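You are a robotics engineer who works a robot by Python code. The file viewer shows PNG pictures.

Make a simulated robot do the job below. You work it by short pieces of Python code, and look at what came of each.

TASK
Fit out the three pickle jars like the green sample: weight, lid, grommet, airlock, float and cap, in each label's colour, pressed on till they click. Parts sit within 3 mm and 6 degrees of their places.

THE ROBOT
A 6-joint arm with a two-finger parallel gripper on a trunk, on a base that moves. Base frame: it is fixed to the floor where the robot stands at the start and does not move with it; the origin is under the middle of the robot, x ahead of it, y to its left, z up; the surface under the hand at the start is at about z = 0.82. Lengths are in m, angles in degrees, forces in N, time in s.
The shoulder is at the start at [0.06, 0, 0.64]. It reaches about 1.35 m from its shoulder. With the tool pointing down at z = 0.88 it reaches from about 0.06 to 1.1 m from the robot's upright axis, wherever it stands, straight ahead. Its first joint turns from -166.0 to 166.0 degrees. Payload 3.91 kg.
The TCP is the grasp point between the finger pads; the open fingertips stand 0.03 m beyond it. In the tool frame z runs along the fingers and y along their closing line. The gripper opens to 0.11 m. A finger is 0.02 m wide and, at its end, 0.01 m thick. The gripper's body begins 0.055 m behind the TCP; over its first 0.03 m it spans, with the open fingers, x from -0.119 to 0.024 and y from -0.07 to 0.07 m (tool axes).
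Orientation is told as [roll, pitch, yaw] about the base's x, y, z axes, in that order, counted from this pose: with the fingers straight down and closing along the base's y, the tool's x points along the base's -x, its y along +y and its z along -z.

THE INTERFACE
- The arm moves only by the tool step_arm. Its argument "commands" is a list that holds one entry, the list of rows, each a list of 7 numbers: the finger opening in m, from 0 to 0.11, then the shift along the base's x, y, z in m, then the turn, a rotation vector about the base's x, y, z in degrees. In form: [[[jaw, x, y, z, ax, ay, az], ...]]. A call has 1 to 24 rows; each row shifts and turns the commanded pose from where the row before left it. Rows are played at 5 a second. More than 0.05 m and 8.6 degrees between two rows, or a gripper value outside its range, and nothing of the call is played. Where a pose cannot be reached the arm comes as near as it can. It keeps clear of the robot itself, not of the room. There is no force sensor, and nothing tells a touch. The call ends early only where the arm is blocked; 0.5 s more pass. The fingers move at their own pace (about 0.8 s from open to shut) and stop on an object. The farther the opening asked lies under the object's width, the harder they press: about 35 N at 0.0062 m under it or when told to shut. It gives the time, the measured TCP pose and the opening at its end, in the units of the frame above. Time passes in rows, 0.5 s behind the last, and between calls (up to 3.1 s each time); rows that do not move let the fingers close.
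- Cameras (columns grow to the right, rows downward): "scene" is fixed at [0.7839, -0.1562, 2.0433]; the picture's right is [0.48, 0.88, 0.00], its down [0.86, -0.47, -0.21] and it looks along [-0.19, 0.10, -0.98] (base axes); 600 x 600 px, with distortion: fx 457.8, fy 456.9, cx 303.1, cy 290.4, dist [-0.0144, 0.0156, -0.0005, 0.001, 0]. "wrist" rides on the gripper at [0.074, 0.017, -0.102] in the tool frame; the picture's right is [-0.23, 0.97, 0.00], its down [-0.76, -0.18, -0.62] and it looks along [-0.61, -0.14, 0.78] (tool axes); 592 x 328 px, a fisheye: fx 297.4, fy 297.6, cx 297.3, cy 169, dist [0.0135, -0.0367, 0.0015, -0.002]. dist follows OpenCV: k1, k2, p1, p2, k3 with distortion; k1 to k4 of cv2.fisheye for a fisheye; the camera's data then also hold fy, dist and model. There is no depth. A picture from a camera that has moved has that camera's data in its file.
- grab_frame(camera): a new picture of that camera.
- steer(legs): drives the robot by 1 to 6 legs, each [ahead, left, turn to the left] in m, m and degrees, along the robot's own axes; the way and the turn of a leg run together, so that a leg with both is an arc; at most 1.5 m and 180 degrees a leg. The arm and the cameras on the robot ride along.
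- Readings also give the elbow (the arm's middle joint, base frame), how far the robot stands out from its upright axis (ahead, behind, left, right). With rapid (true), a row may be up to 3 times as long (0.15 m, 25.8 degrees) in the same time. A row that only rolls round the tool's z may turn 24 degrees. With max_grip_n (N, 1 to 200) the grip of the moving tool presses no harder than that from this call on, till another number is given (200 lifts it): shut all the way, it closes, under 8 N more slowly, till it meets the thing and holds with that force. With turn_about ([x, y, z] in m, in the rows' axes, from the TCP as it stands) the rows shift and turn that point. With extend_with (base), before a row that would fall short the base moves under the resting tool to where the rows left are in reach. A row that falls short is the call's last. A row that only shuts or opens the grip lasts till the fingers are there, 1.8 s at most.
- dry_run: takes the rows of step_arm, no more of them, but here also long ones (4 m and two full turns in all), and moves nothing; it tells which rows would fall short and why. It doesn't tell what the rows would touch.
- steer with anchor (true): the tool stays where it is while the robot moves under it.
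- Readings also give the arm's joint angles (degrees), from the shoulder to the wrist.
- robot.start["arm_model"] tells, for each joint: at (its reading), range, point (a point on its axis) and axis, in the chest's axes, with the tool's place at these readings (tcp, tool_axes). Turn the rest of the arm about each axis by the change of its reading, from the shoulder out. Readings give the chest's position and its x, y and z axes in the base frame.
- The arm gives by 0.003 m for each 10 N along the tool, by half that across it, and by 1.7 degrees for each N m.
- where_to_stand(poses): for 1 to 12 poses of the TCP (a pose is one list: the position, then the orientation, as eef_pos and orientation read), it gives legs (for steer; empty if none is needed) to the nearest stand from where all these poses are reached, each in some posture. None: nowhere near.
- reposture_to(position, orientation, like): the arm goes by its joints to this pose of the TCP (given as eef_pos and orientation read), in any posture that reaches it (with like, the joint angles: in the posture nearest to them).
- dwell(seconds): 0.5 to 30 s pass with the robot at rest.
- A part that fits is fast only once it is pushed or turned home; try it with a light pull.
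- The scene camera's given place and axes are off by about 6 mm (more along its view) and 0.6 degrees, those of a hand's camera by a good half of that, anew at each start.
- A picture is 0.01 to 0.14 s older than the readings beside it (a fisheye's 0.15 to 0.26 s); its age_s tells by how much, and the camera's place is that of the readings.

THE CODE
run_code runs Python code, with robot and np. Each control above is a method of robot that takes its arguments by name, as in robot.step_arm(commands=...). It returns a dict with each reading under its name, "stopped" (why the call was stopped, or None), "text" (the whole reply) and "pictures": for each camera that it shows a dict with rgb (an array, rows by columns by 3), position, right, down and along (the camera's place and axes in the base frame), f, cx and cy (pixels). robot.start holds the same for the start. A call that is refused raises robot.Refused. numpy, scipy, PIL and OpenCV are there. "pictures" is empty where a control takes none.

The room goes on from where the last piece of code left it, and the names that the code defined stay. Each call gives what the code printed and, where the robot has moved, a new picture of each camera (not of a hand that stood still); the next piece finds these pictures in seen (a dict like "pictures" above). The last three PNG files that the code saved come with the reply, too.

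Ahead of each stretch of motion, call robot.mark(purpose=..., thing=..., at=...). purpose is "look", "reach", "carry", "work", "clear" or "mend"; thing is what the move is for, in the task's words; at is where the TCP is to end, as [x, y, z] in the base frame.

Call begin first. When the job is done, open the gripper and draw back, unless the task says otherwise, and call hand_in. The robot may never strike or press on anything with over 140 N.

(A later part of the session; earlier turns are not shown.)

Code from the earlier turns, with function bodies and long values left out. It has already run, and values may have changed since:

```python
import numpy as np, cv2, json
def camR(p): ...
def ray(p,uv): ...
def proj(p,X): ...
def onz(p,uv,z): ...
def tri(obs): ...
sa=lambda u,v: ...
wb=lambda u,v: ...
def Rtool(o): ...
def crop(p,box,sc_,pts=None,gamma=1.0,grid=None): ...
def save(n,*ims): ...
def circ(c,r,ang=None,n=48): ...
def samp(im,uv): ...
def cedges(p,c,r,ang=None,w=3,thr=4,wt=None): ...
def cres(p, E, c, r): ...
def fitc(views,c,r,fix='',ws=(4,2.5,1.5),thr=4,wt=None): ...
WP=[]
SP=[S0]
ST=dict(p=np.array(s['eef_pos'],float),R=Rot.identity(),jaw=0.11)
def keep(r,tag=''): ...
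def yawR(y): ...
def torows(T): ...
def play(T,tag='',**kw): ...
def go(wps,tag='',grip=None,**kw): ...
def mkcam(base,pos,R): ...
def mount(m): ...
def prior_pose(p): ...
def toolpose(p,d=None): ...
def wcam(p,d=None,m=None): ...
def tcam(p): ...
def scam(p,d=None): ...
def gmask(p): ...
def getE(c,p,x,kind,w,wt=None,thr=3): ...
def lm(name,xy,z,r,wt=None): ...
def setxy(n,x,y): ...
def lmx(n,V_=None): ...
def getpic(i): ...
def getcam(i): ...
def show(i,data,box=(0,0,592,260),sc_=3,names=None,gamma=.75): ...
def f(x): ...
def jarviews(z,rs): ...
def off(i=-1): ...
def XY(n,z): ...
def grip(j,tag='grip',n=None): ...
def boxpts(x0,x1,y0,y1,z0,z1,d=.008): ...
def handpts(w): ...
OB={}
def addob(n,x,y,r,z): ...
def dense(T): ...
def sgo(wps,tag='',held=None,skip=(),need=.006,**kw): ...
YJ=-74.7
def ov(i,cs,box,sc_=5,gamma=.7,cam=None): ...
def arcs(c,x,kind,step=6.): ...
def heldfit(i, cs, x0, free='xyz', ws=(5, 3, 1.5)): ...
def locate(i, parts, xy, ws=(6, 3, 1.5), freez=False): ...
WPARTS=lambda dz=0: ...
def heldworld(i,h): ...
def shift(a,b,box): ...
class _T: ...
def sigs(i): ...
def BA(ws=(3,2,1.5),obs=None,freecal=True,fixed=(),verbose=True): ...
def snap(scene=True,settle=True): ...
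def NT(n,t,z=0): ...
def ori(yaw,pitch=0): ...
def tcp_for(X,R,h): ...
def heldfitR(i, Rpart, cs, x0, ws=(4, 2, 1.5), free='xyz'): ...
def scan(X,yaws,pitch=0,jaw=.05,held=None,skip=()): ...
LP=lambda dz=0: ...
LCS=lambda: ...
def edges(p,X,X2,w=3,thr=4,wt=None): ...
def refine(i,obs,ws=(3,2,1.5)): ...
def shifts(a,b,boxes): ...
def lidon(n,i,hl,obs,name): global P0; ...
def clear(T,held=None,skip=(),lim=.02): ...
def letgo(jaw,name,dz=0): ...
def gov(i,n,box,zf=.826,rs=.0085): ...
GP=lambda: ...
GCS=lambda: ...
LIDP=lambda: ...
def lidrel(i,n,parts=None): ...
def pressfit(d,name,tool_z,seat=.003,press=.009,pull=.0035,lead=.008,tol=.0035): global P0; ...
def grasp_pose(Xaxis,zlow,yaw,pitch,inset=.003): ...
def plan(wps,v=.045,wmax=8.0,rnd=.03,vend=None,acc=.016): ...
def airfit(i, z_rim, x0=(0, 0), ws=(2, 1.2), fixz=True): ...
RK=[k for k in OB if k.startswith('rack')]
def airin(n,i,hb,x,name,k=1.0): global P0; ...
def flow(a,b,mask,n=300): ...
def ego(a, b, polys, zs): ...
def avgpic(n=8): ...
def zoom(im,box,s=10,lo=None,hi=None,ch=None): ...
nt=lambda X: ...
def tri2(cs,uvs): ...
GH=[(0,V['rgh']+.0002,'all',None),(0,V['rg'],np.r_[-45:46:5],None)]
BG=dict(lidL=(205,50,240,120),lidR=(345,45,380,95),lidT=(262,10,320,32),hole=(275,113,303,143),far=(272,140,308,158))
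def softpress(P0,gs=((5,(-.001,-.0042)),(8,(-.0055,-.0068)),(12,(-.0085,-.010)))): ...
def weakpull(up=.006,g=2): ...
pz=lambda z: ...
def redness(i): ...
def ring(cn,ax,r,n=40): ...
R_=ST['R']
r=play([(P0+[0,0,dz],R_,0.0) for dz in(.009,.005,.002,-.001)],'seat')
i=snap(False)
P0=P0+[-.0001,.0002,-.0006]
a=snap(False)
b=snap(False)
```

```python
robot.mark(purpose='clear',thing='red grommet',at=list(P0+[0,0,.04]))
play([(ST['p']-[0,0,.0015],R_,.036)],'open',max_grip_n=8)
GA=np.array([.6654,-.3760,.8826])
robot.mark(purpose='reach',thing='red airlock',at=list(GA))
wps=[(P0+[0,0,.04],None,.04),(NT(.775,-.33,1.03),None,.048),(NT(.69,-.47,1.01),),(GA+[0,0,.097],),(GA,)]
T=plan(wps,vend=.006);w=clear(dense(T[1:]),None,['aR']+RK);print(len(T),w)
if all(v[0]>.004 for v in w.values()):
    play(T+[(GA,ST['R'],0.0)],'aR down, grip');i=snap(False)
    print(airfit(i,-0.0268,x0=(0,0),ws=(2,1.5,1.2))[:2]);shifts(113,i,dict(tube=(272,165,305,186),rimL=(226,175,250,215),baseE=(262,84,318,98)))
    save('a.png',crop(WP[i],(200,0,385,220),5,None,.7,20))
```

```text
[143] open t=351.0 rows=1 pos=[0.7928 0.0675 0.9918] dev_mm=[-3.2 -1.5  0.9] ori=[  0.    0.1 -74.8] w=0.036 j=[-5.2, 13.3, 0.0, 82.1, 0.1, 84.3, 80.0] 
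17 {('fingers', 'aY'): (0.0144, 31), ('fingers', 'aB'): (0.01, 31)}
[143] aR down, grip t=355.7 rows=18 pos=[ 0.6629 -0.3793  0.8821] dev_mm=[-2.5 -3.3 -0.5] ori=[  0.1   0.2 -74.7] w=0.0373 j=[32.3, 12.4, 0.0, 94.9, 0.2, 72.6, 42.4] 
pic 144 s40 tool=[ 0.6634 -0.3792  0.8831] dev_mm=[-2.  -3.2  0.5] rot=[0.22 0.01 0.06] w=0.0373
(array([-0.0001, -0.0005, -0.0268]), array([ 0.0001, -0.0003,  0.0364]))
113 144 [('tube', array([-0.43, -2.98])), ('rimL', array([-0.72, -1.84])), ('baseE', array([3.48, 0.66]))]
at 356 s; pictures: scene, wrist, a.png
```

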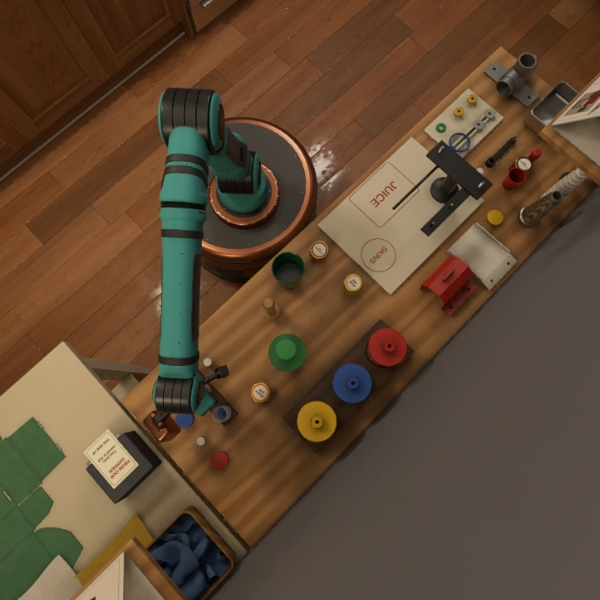

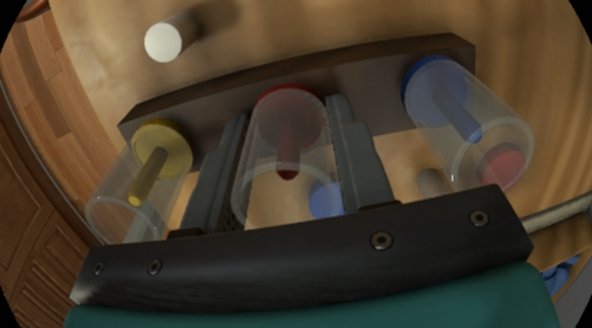

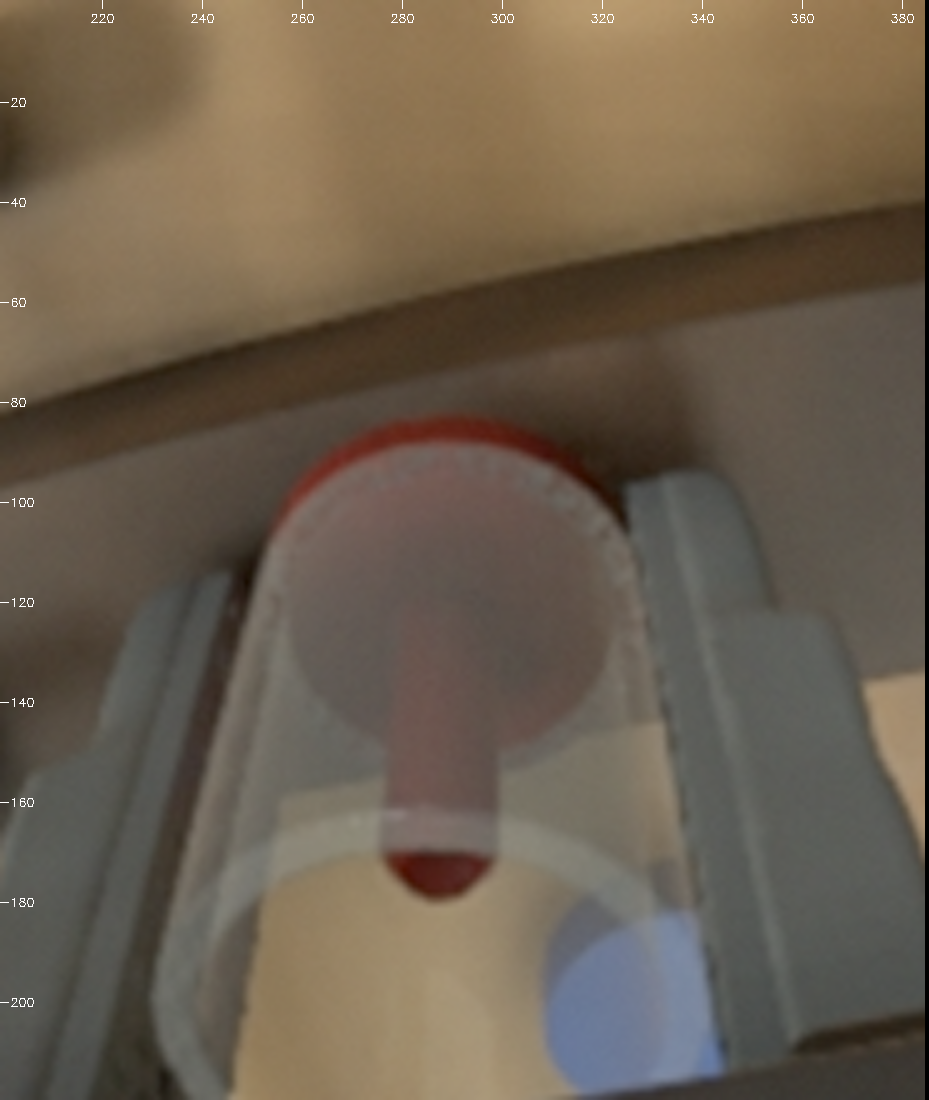

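```python
HA2=(.019,-.028,.059,.0375);OB.pop('aR');OB['jRc']=OB['jRc'][:3]+(.966,)
H=np.array([.7962,.0695,1.0272])
robot.mark(purpose='carry',thing='red airlock',at=list(H))
wps=[(GA+[0,0,.08],),(NT(.69,-.48,1.028),),(NT(.775,-.34,1.05),),(H+[0,0,.02],),(H,)]
T=plan(wps,vend=.004);w=clear(dense(T[1:]),HA2,RK);print(len(T),w)
if all(v[0]>.002 for v in w.values()):
    play(T,'aR over grommet');i=snap(False)
    print(lidrel(i,'R',LIDP()[:3]),airfit(i,-0.0268,x0=(0,0),ws=(1.5,1.2))[:2]);shifts(144,i,dict(tube=(272,165,305,186),rimL=(226,175,250,215)))
    save('a.png',crop(WP[i],(200,0,385,220),5,None,.7,20))
```

```text
17 {('fingers', 'aY'): (0.0196, 0), ('fingers', 'aB'): (0.0152, 0), ('held', 'aB'): (0.01, 4), ('held', 'jYc'): (0.0176, 15), ('held', 'jRc'): (0.0022, 31)}
[144] aR over grommet t=360.0 rows=17 pos=[0.7947 0.0664 1.0272] dev_mm=[-1.5 -3.1  0. ] ori=[ -0.1  -0.1 -74.8] w=0.0373 j=[-5.3, 13.5, 0.0, 78.1, -0.1, 88.3, 80.0] 
pic 145 s40 tool=[0.7945 0.0677 1.0273] dev_mm=[-1.7 -1.8  0.1] rot=[-0.08  0.09 -0.03] w=0.0373
(array([0.794 , 0.0679, 0.9472]), array([ 0.0003, -0.0003,  0.08  ]), 0.24) (array([-0.0004, -0.0005, -0.0268]), array([0.0001, 0.    , 0.0364]))
144 145 [('tube', array([-0.14,  1.14])), ('rimL', array([0.1 , 0.34]))]
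at 361 s; pictures: scene, wrist, a.png
```

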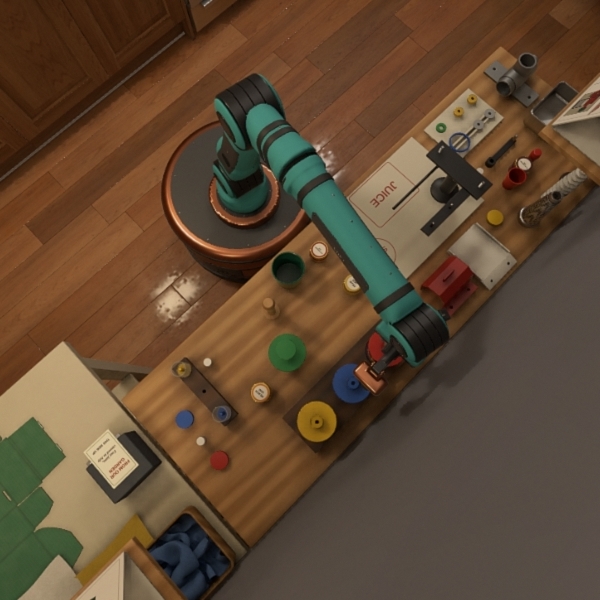

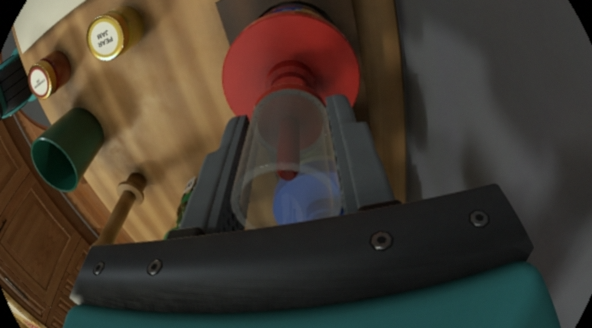

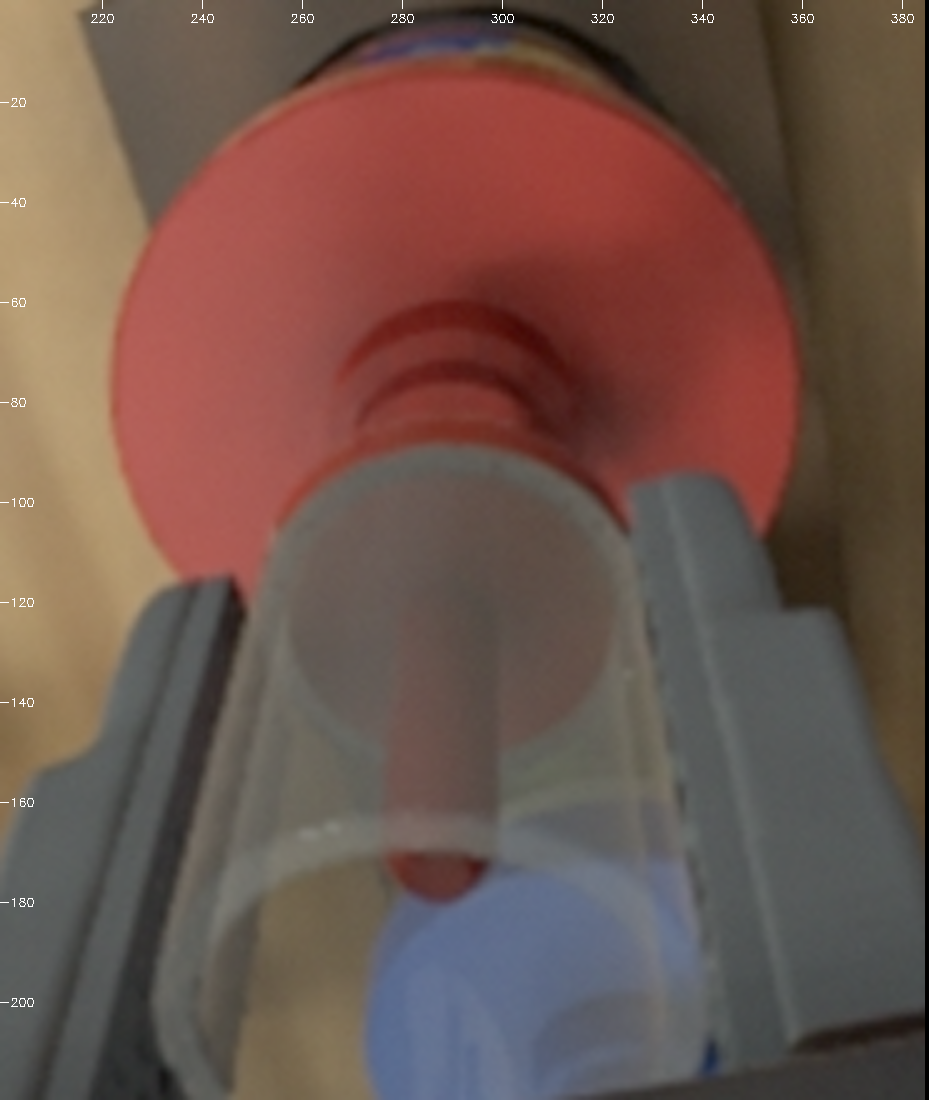

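```python
P0=ST['p']+[-.0003,-.0005,0];P0[2]=1.0015;R_=ST['R']
robot.mark(purpose='work',thing='red airlock',at=list(P0))
r=play([(P0+[0,0,dz],R_,0.0) for dz in(.0252,.023,.020,.016,.011,.006,.003)],'enter',max_grip_n=4);a0=snap(False)
print(lidrel(a0,'R',LIDP()[:3]),airfit(a0,-0.0268,x0=(0,0),ws=(1.5,1.2))[:2]);shifts(i,a0,dict(tube=(272,165,305,186),rimL=(226,175,250,215)))
save('a.png',crop(WP[a0],(200,0,385,220),5,None,.7,20))
```

```text
[145] enter t=362.3 rows=7 pos=[0.793  0.0671 1.0047] dev_mm=[-2.9 -1.9  0.2] ori=[ -0.1  -0.1 -74.8] w=0.0373 j=[-5.2, 13.4, 0.0, 80.7, -0.1, 85.8, 79.9] 
pic 146 s40 tool=[0.7926 0.0669 1.0047] dev_mm=[-3.3 -2.1  0.2] rot=[-0.13  0.04 -0.09] w=0.0373
(array([0.7928, 0.0678, 0.9466]), array([0.001 , 0.0005, 0.0581]), 0.38) (array([ 0.0013, -0.0001, -0.0268]), array([-0.0001,  0.0001,  0.0364]))
145 146 [('tube', array([-0.03,  0.84])), ('rimL', array([0.31, 0.51]))]
at 363 s; pictures: scene, wrist, a.png
```

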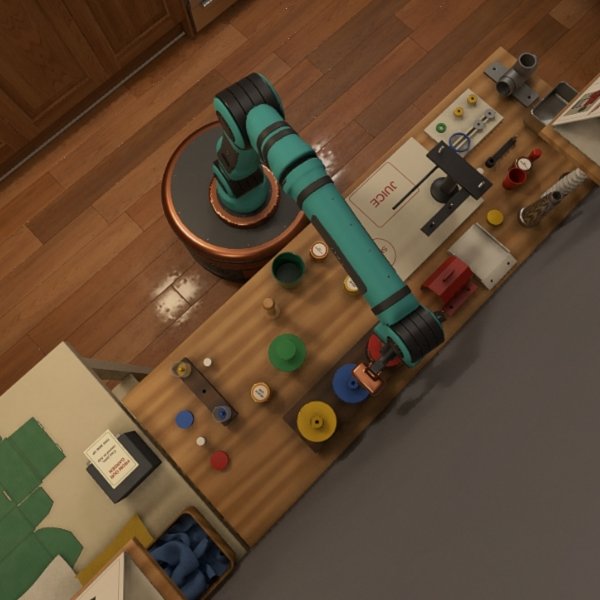

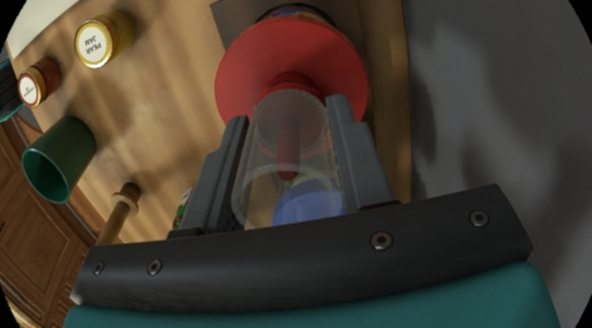

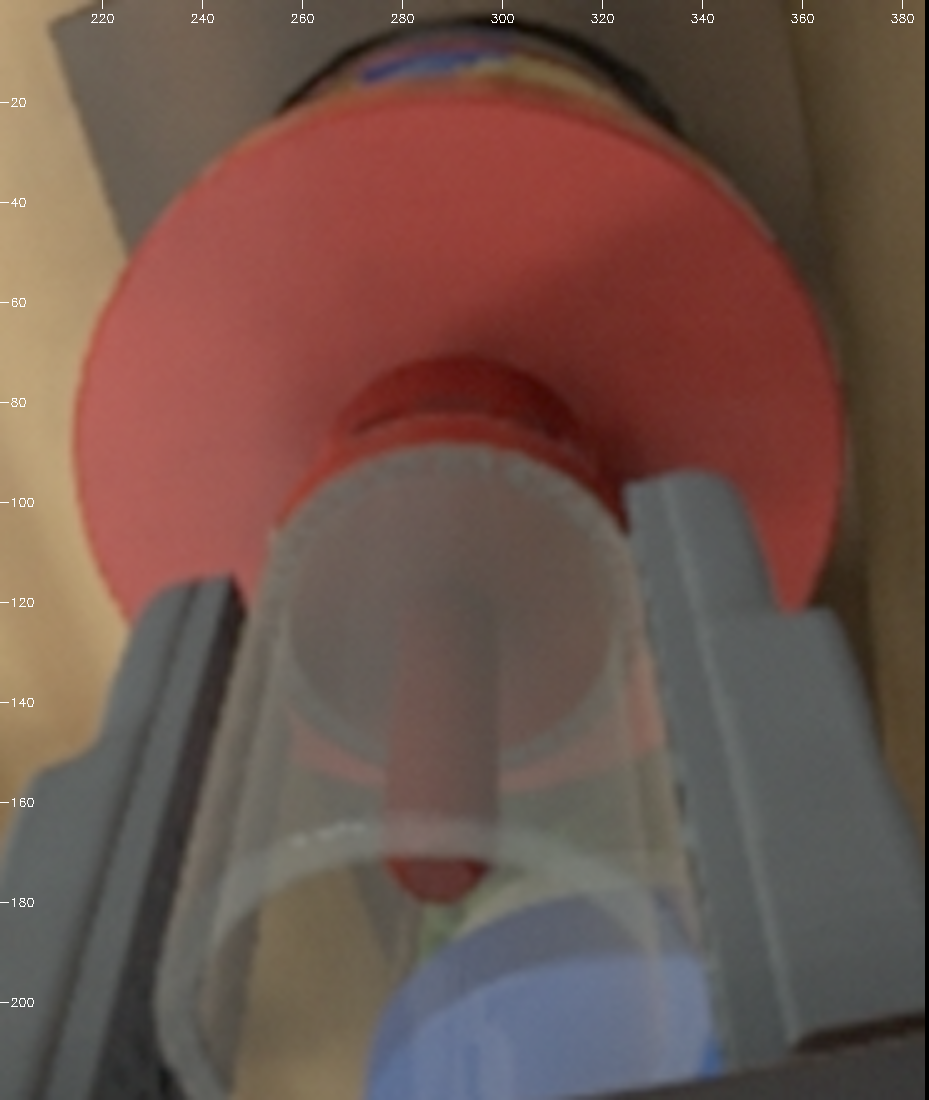

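```python
P0=ST['p']+[.0002,.0003,0];P0[2]=1.001
robot.mark(purpose='work',thing='red airlock',at=list(P0))
BX6=dict(lidL=(208,60,232,115),lidR=(350,45,378,92),lidT=(262,12,320,30),tube=(272,165,305,190),baseE=(262,84,318,102))
pp=[a0]
for g,dzs in((4,(.001,-.001,-.003)),(6.5,(-.004,-.005)),(9,(-.0062,-.0074)),(12,(-.0087,-.010))):
    play([(P0+[0,0,dz],R_,0.0) for dz in dzs],f'press, grip {g} N',max_grip_n=g);q=snap(False);pp.append(q)
    rel=lidrel(q,'R',LIDP()[:3])[1];print('   rel',rel,'load N',round((rel[2]-ST['p'][2]+.9461)/.0003,1));shifts(pp[-2],q,BX6)
play([(ST['p'].copy(),R_,.045)],'open')
Pt=np.r_[P0[:2],.9975]
play([(Pt-[0,0,.003],R_,.045),(Pt,R_,.045)],'up');i=snap(False)
print(lidrel(i,'R',LIDP()[:3])[1],airfit(i,-.0306,x0=(0,0),ws=(2,1.5,1.2),fixz=False)[:2]);shifts(124,i,BX6)
save('a.png',*[crop(WP[q],(200,0,385,240),3,None,.6,20) for q in(pp[1],pp[-1],i)])
```

```text
[146] press, grip 4 N t=363.5 rows=3 pos=[0.7925 0.0665 1.    ] dev_mm=[-3.6 -2.8  2. ] ori=[ -0.1  -0.1 -74.8] w=0.0373 j=[-5.3, 13.4, 0.0, 81.0, -0.1, 85.4, 80.0] 
pic 147 s40 tool=[0.7933 0.0675 1.0005] dev_mm=[-2.8 -1.8  2.5] rot=[-0.07  0.03 -0.08] w=0.0373
   rel [0.0006 0.0003 0.0545] load N 8.6
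146 147 [('lidL', array([-1.67,  2.58])), ('lidR', array([0.46, 1.94])), ('lidT', array([-0.51,  1.49])), ('tube', array([ 1.04, -0.11])), ('baseE', array([ 0.02, -0.02]))]
[147] press, grip 6.5 N t=364.4 rows=2 pos=[0.7927 0.0666 0.9999] dev_mm=[-3.4 -2.7  3.9] ori=[ -0.2  -0.1 -74.8] w=0.0373 j=[-5.3, 13.5, 0.0, 80.9, -0.1, 85.5, 80.0] 
pic 148 s40 tool=[0.7933 0.067  0.9999] dev_mm=[-2.8 -2.3  3.9] rot=[-0.07  0.18 -0.04] w=0.0374
   rel [0.0007 0.0002 0.0538] load N 13.0
147 148 [('lidL', array([-0.36,  0.11])), ('lidR', array([ 0.1 , -0.08])), ('lidT', array([0.08, 0.12])), ('tube', array([-0.29,  1.11])), ('baseE', array([-0.24,  0.57]))]
[148] press, grip 9 N t=365.8 rows=2 pos=[0.7937 0.0676 0.9971] dev_mm=[-2.4 -1.7  3.5] ori=[  0.   -0.1 -74.8] w=0.0375 j=[-5.3, 13.4, 0.0, 81.4, -0.1, 84.9, 80.0] 
pic 149 s40 tool=[0.7929 0.0678 0.9967] dev_mm=[-3.2 -1.5  3.1] rot=[-0.07 -0.16 -0.04] w=0.0375
   rel [0.0007 0.0001 0.0509] load N 11.2
148 149 [('lidL', array([-1.46,  1.81])), ('lidR', array([-0.16,  0.05])), ('lidT', array([-0.82,  0.84])), ('tube', array([-1.04,  5.35])), ('baseE', array([-0.22,  2.39]))]
[149] press, grip 12 N t=366.9 rows=2 pos=[0.7919 0.0673 0.9967] dev_mm=[-4.2 -2.   5.7] ori=[  0.2  -0.2 -74.7] w=0.037 j=[-5.3, 13.4, 0.0, 81.6, -0.1, 84.6, 80.0] 
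pic 150 s40 tool=[0.7929 0.0673 0.9972] dev_mm=[-3.2 -2.   6.2] rot=[-0.16 -0.27 -0.  ] w=0.037
   rel [0.0007 0.     0.0503] load N 18.1
149 150 [('lidL', array([-0.36,  0.28])), ('lidR', array([-0.18, -0.02])), ('lidT', array([-0.34,  0.03])), ('tube', array([-0.1 ,  0.51])), ('baseE', array([0.08, 0.27]))]
[150] open t=368.1 rows=1 pos=[0.7939 0.0667 0.9897] dev_mm=[-2.2 -2.6 -1.3] ori=[  0.1  -0.3 -74.7] w=0.045 j=[-5.3, 13.4, 0.0, 82.2, -0.2, 84.1, 80.0] 
[150] up t=368.9 rows=2 pos=[0.7918 0.0679 0.9954] dev_mm=[-4.3 -1.4 -2.1] ori=[  0.1  -0.3 -74.7] w=0.045 j=[-5.3, 13.3, 0.0, 81.6, -0.2, 84.7, 80.0] 
pic 151 s40 tool=[0.7928 0.0677 0.9965] dev_mm=[-3.3 -1.6 -1. ] rot=[-0.18 -0.19  0.  ] w=0.045
[0.0004 0.     0.0507] (array([ 0.0015,  0.0005, -0.0337]), array([0.0009, 0.0005, 0.0295]))
124 151 [('lidL', array([-0.52,  0.28])), ('lidR', array([ 0.2 , -1.36])), ('lidT', array([-0.15, -0.59])), ('tube', array([-0.91,  3.04])), ('baseE', array([-0.02,  1.08]))]
at 369 s; pictures: scene, wrist, a.png
```

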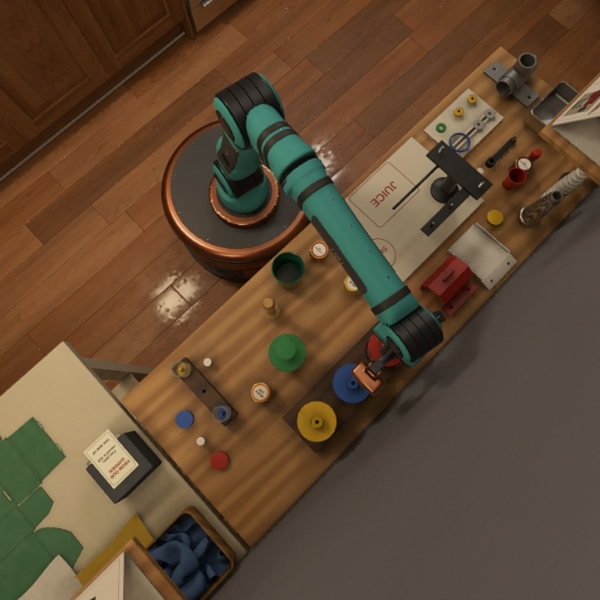

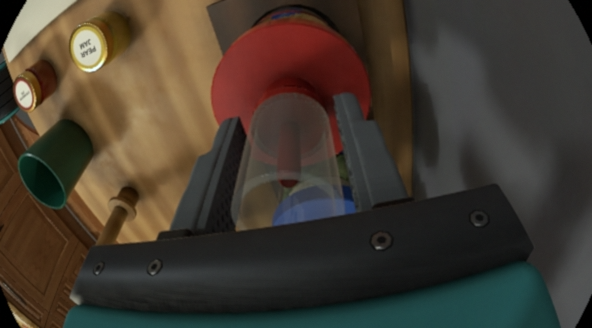

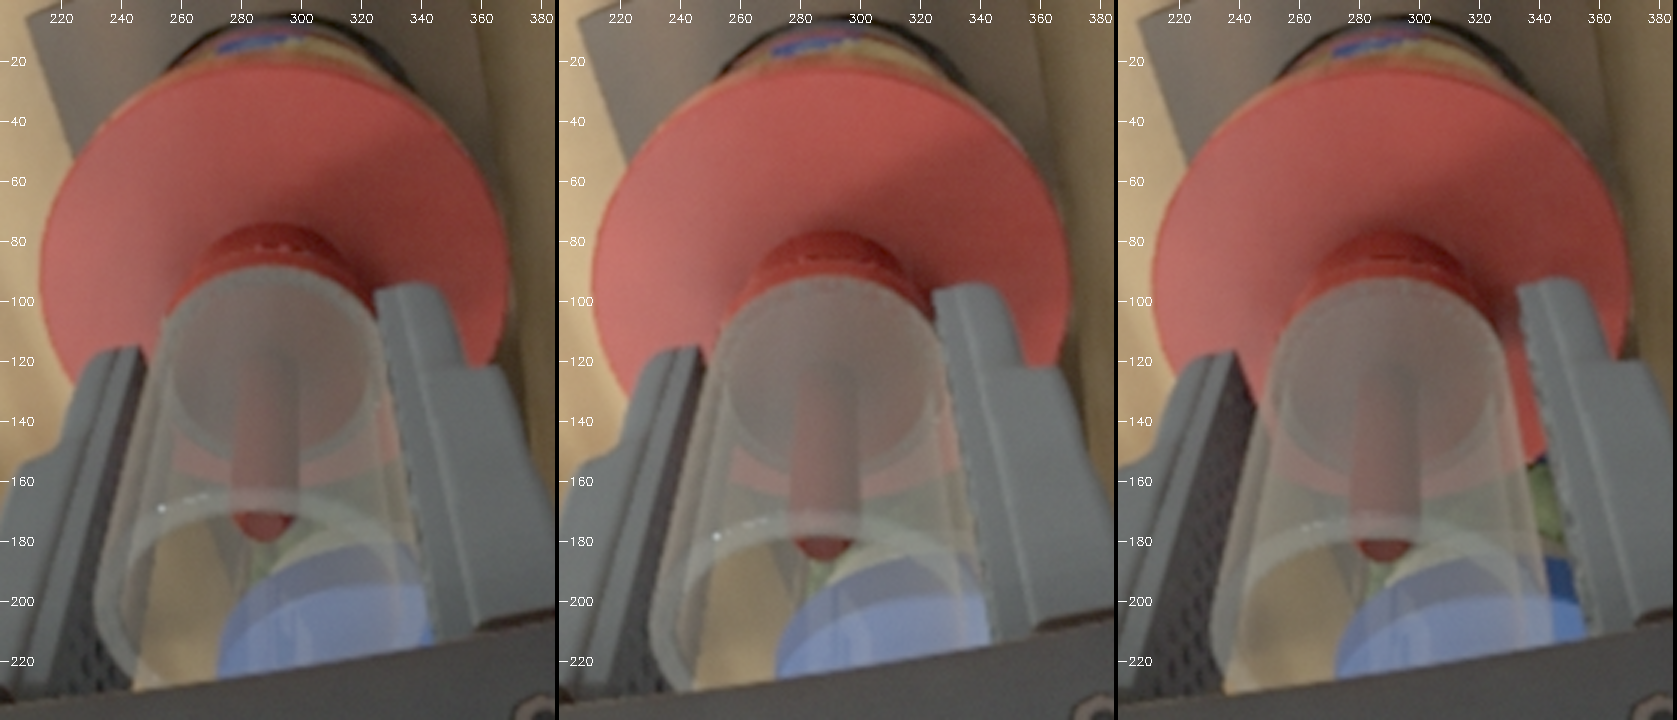

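```python
robot.mark(purpose='work',thing='red airlock',at=list(Pt+[0,0,.0013]))
play([(Pt,R_,0.0)],'weak grip',max_grip_n=1);a=snap(False)
play([(Pt+[0,0,dz],R_,0.0) for dz in(.0007,.0013)],'light pull');b=snap(False)
BX7=dict(BX6,blue=(280,190,330,212))
for q in(i,a,b):print(lidrel(q,'R',LIDP()[:3])[1])
shifts(i,a,BX7);shifts(a,b,BX7)
```

```text
[151] weak grip t=371.2 rows=1 pos=[0.7921 0.0679 0.9956] dev_mm=[-4.  -1.4 -1.9] ori=[ -0.1  -0.1 -74.7] w=0.0371 j=[-5.3, 13.4, 0.0, 81.4, -0.1, 85.1, 80.0] 
pic 152 s40 tool=[0.7925 0.068  0.9966] dev_mm=[-3.6 -1.3 -0.9] rot=[-0.06  0.11 -0.02] w=0.0371
[152] light pull t=372.4 rows=2 pos=[0.7929 0.0669 0.9976] dev_mm=[-3.2 -2.4 -1.2] ori=[ -0.2   0.  -74.7] w=0.0371 j=[-5.2, 13.5, 0.0, 81.3, 0.0, 85.2, 80.0] 
pic 153 s40 tool=[0.7928 0.0674 0.9977] dev_mm=[-3.3 -1.9 -1.1] rot=[-0.08  0.2  -0.01] w=0.0371
[0.0004 0.     0.0507]
[0.0004 0.0001 0.0511]
[0.0004 0.0002 0.051 ]
151 152 [('lidL', array([ 0.26, -0.33])), ('lidR', array([0.77, 1.14])), ('lidT', array([0.78, 0.1 ])), ('tube', array([-0.4 , -0.26])), ('baseE', array([ 0.16, -0.09])), ('blue', array([ 0.13, -0.07]))]
152 153 [('lidL', array([0.1 , 0.02])), ('lidR', array([-0.03, -0.49])), ('lidT', array([ 0.03, -0.1 ])), ('tube', array([-0.17, -0.05])), ('baseE', array([ 0.05, -0.06])), ('blue', array([-0.15, -0.16]))]
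at 373 s; pictures: scene, wrist
```

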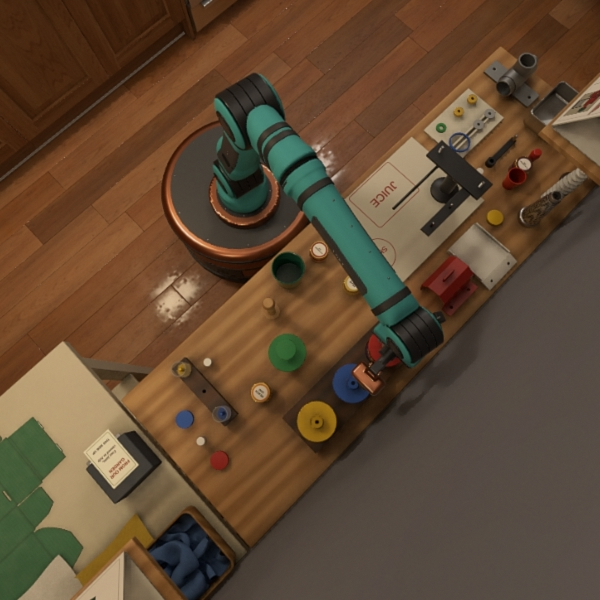

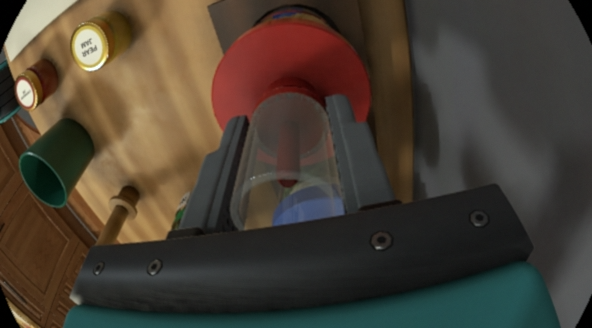

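```python
play([(Pt+[0,0,.0021],R_,0.0)],'light pull');b2=snap(False)
print(lidrel(b2,'R',LIDP()[:3])[1]);shifts(a,b2,BX7);shifts(b,b2,BX7)
save('a.png',*[crop(WP[q],(200,0,385,240),4,None,.6,20) for q in(a,b2)])
```

```text
[153] light pull t=373.2 rows=1 pos=[0.7926 0.067  0.9977] dev_mm=[-3.5 -2.3 -1.9] ori=[ -0.2  -0.1 -74.7] w=0.0371 j=[-5.3, 13.4, 0.0, 81.4, -0.1, 85.2, 80.0] 
pic 154 s40 tool=[0.7928 0.0675 0.9978] dev_mm=[-3.3 -1.8 -1.8] rot=[-0.08  0.2  -0.02] w=0.0371
[0.0004 0.0002 0.051 ]
152 154 [('lidL', array([ 0.18, -0.08])), ('lidR', array([ 0.01, -0.5 ])), ('lidT', array([ 0.2 , -0.12])), ('tube', array([-0.39,  0.04])), ('baseE', array([ 0.05, -0.08])), ('blue', array([-0.22, -0.12]))]
153 154 [('lidL', array([ 0.1 , -0.11])), ('lidR', array([0.01, 0.05])), ('lidT', array([0.26, 0.05])), ('tube', array([-0.24,  0.08])), ('baseE', array([ 0.01, -0.02])), ('blue', array([-0.01,  0.1 ]))]
at 374 s; pictures: scene, wrist, a.png
```

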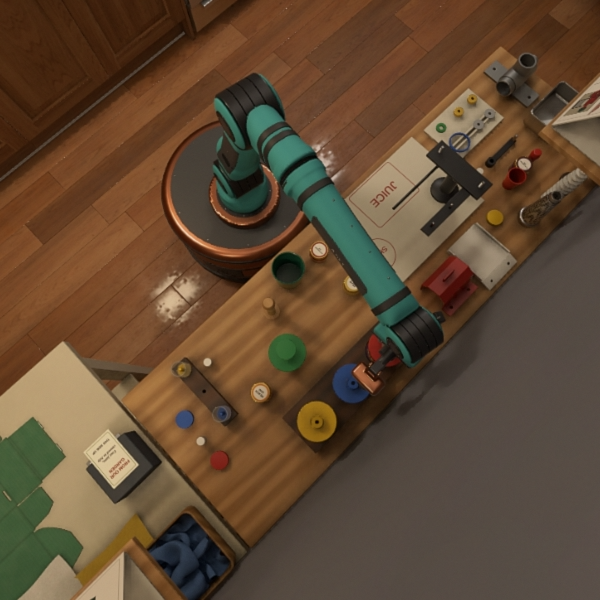

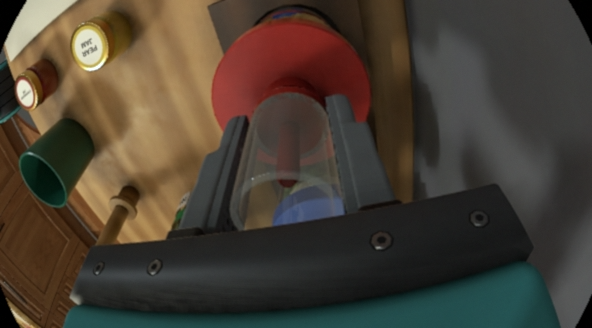

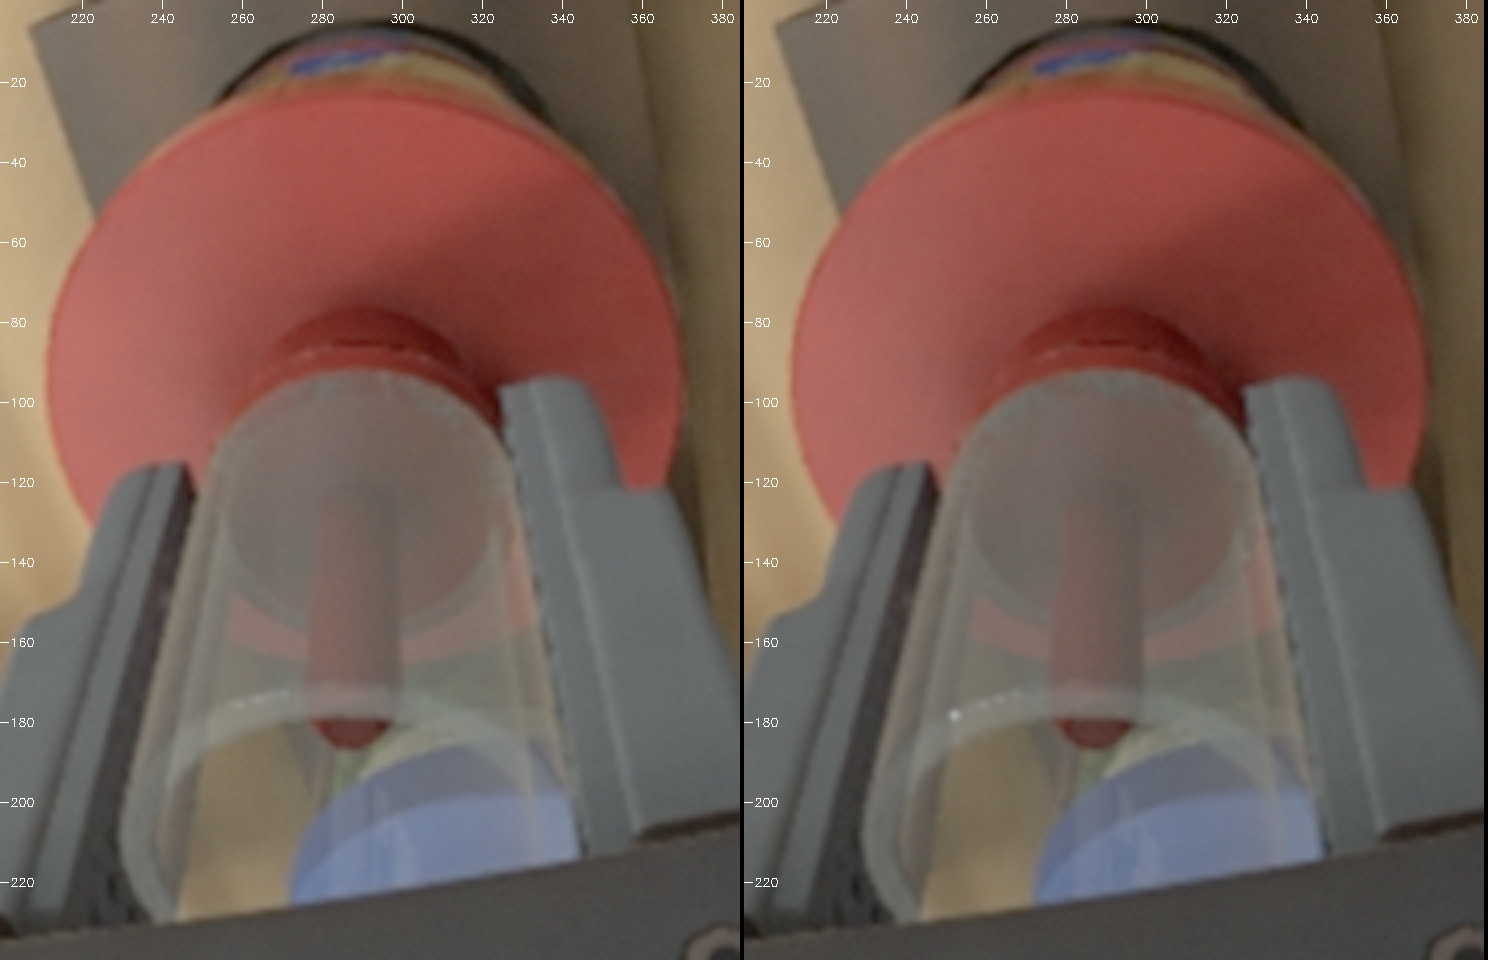

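```python
robot.mark(purpose='clear',thing='red airlock',at=list(ST['p']))
play([(ST['p'].copy(),R_,.046)],'open');c_=snap(False)
print(lidrel(c_,'R',LIDP()[:3])[1]);shifts(b2,c_,BX7);shifts(i,c_,BX7)
```

```text
[154] open t=374.5 rows=1 pos=[0.7922 0.0671 0.9992] dev_mm=[-3.9 -2.2 -0.4] ori=[ -0.3   0.  -74.7] w=0.0453 j=[-5.3, 13.5, 0.0, 81.1, -0.1, 85.5, 80.0] 
pic 155 s40 tool=[0.793  0.0676 1.0004] dev_mm=[-3.1 -1.7  0.8] rot=[-0.07  0.25 -0.06] w=0.0453
[0.0007 0.0001 0.0535]
154 155 [('lidL', array([ 0.81, -1.58])), ('lidR', array([-0.15, -0.01])), ('lidT', array([ 0.39, -0.74])), ('tube', array([ 0.67, -5.71])), ('baseE', array([-0.16, -2.64])), ('blue', array([ 0.33, -2.45]))]
151 155 [('lidL', array([ 1.25, -2.05])), ('lidR', array([0.77, 0.92])), ('lidT', array([ 1.28, -0.9 ])), ('tube', None), ('baseE', array([ 0.02, -2.84])), ('blue', array([ 0.14, -2.71]))]
at 375 s; pictures: scene, wrist
```

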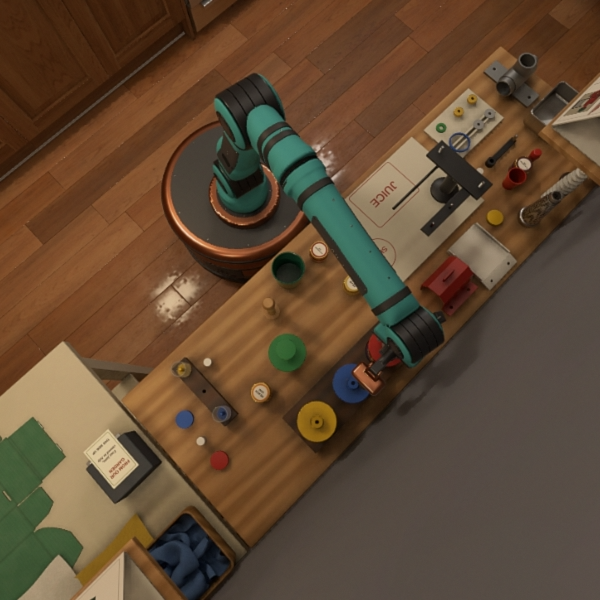

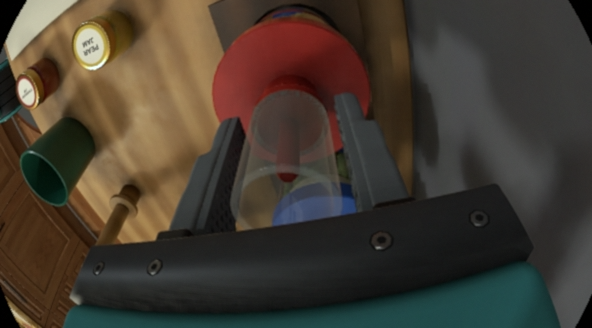

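```python
addob('aRj',.7935,.0685,.019,1.030)
GA=np.array([.7381,-.3565,.8826])
robot.mark(purpose='reach',thing='blue airlock',at=list(GA))
p=ST['p'].copy()
wps=[(np.r_[p[:2],1.095],None,.048),(NT(.765,-.33,1.075),),(NT(.70,-.47,1.02),),(GA+[0,0,.097],),(GA,)]
T=plan(wps,vend=.006,rnd=.025);w=clear(dense(T),None,['aB']+RK);print(len(T),w)
if all(v[0]>.003 for v in w.values()):
    play(T+[(GA,ST['R'],0.0)],'aB down, grip',max_grip_n=8);i=snap(False)
    print(airfit(i,-0.0268,x0=(0,0),ws=(2,1.5,1.2))[:2])
    save('a.png',*[crop(WP[q],(200,0,385,240),4,None,.7,20) for q in(144,i)])
```

```text
18 {('fingers', 'jRc'): (0.012, 0), ('fingers', 'aRj'): (0.0014, 0)}
at 375 s; pictures: none, as the robot has not moved
```

```python
print([np.round(t_[0]-p,4) for t_ in T[:4]]);w=clear(dense(T[2:]),None,['aB']+RK);print(w)
if all(v[0]>.003 for v in w.values()) and abs(T[1][0][0]-p[0])<.0005:
    play(T+[(GA,ST['R'],0.0)],'aB down, grip',max_grip_n=8);i=snap(False)
    print(airfit(i,-0.0268,x0=(0,0),ws=(2,1.5,1.2))[:2])
    save('a.png',*[crop(WP[q],(200,0,385,240),4,None,.7,20) for q in(144,i)])
```

```text
[array([0.    , 0.    , 0.0151]), array([0.    , 0.    , 0.0454]), array([ 0.0007, -0.0048,  0.0868]), array([ 0.007 , -0.0449,  0.0906])]
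{('fingers', 'aRj'): (0.0021, 0)}
at 375 s; pictures: none, as the robot has not moved
```

```python
play(T+[(GA,ST['R'],0.0)],'aB down, grip',max_grip_n=8);i=snap(True)
print(airfit(i,-0.0268,x0=(0,0),ws=(2,1.5,1.2))[:2])
save('a.png',*[crop(WP[q],(200,0,385,240),4,None,.7,20) for q in(144,i)])
```

```text
[155] aB down, grip t=380.8 rows=19 pos=[ 0.7351 -0.359   0.8825] dev_mm=[-3.  -2.5 -0.1] ori=[  0.1   0.1 -74.4] w=0.0371 j=[28.1, 17.3, 0.0, 88.1, 0.1, 74.4, 46.4] 
pic 156 s41 tool=[ 0.7356 -0.359   0.8826] dev_mm=[-2.5 -2.5  0. ] rot=[ 0.16 -0.08  0.25] w=0.0371
(array([ 0.0004,  0.0002, -0.0268]), array([0.0004, 0.0008, 0.0364]))
at 381 s; pictures: scene, wrist, a.png
```

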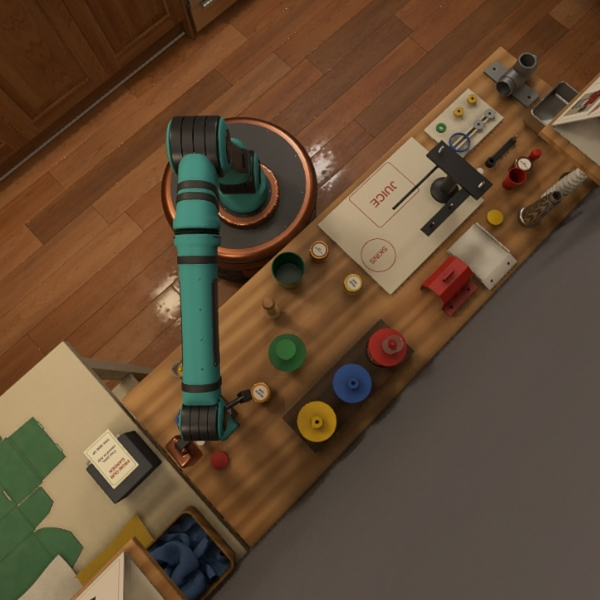

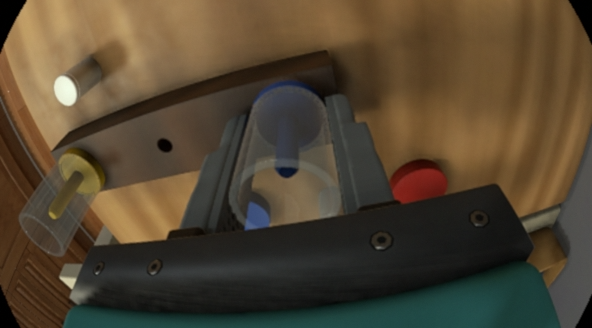

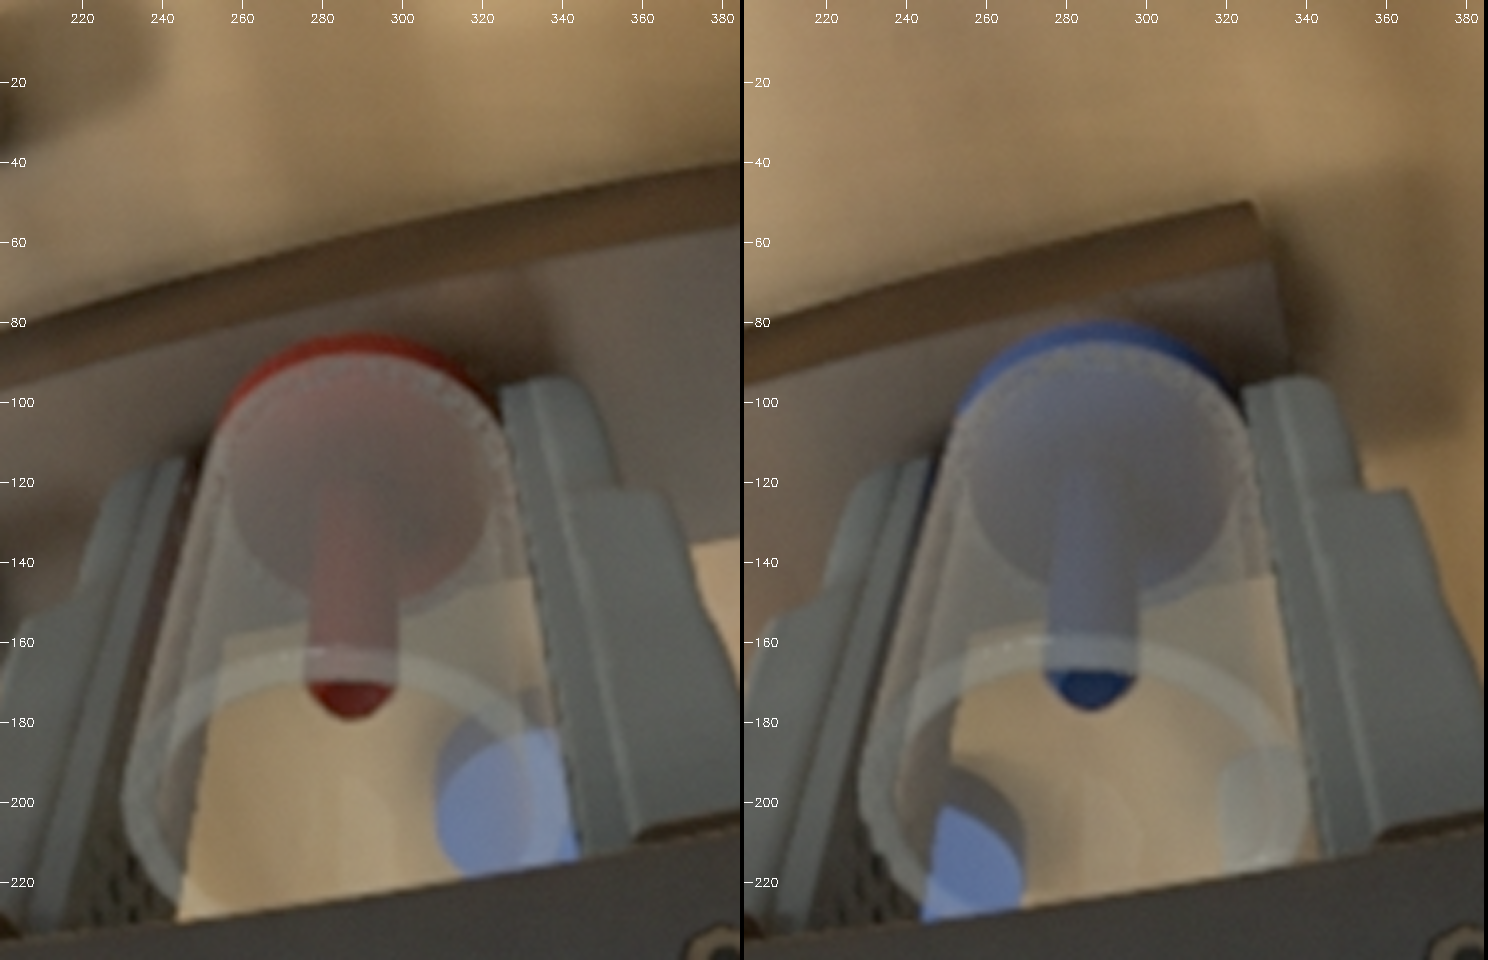

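```python
print(ST)
print(BX6,BX7)
from PIL import Image
Image.fromarray(WP[156]['rgb']).resize((1184,656),Image.LANCZOS).save('a.png')
Image.fromarray(SP[-1]['rgb']).resize((1200,1200),Image.LANCZOS).save('b.png')
OB.pop('aB',None)
H=np.r_[XY('LB',0)[:2]+[.0025,.0015],1.0272]
wps=[(GA+[0,0,.08],YJ,0),(NT(.69,-.48,1.028),YJ,0),(NT(.775,-.36,1.05),YJ,0),(H+[0,0,.02],YJ,0),(H,YJ,0)]
T=plan(wps)
print(len(T),nt(GA),nt(H),clear(dense(T),HA2,RK))
```

```text
{'p': array([ 0.7381, -0.3565,  0.8826]), 'R': Rotation.from_matrix(array([[ 0.2639,  0.9646,  0.    ],
                            [-0.9646,  0.2639, -0.    ],
                            [-0.    ,  0.    ,  1.    ]])), 'jaw': 0.0, 'txt': 'time_s: 381.3\neef_pos: [0.7351, -0.3589, 0.8825]\norientation: [0.1, 0.1, -74.4]\nwidth: 0.0371\njoint angles: [28.1, 17.3, 0.0, 88.1, 0.1, 74.4, 46.4]\nelbow: [0.2546, -0.1022, 1.1909]\nrobot x, y, heading: [-0.0009, 0.0009, 0.1]\nstands out: [0.81, 0.305, 0.305, 0.486]\nchest position: [0.0618, -0.0008, 0.6383]\nchest axes: [[1.0, 0.0, -0.0041], [0.0, 1.0, 0.0017], [0.0041, -0.0017, 1.0]]'}
{'lidL': (208, 60, 232, 115), 'lidR': (350, 45, 378, 92), 'lidT': (262, 12, 320, 30), 'tube': (272, 165, 305, 190), 'baseE': (262, 84, 318, 102)} {'lidL': (208, 60, 232, 115), 'lidR': (350, 45, 378, 92), 'lidT': (262, 12, 320, 30), 'tube': (272, 165, 305, 190), 'baseE': (262, 84, 318, 102), 'blue': (280, 190, 330, 212)}
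12 [[ 0.6179 -0.5386  0.8826]] [[ 0.7872 -0.2623  1.0272]] {('held', 'jYc'): (0.0178, 14), ('held', 'jBc'): (0.0012, 23)}
at 381 s; pictures: a.png, b.png
```

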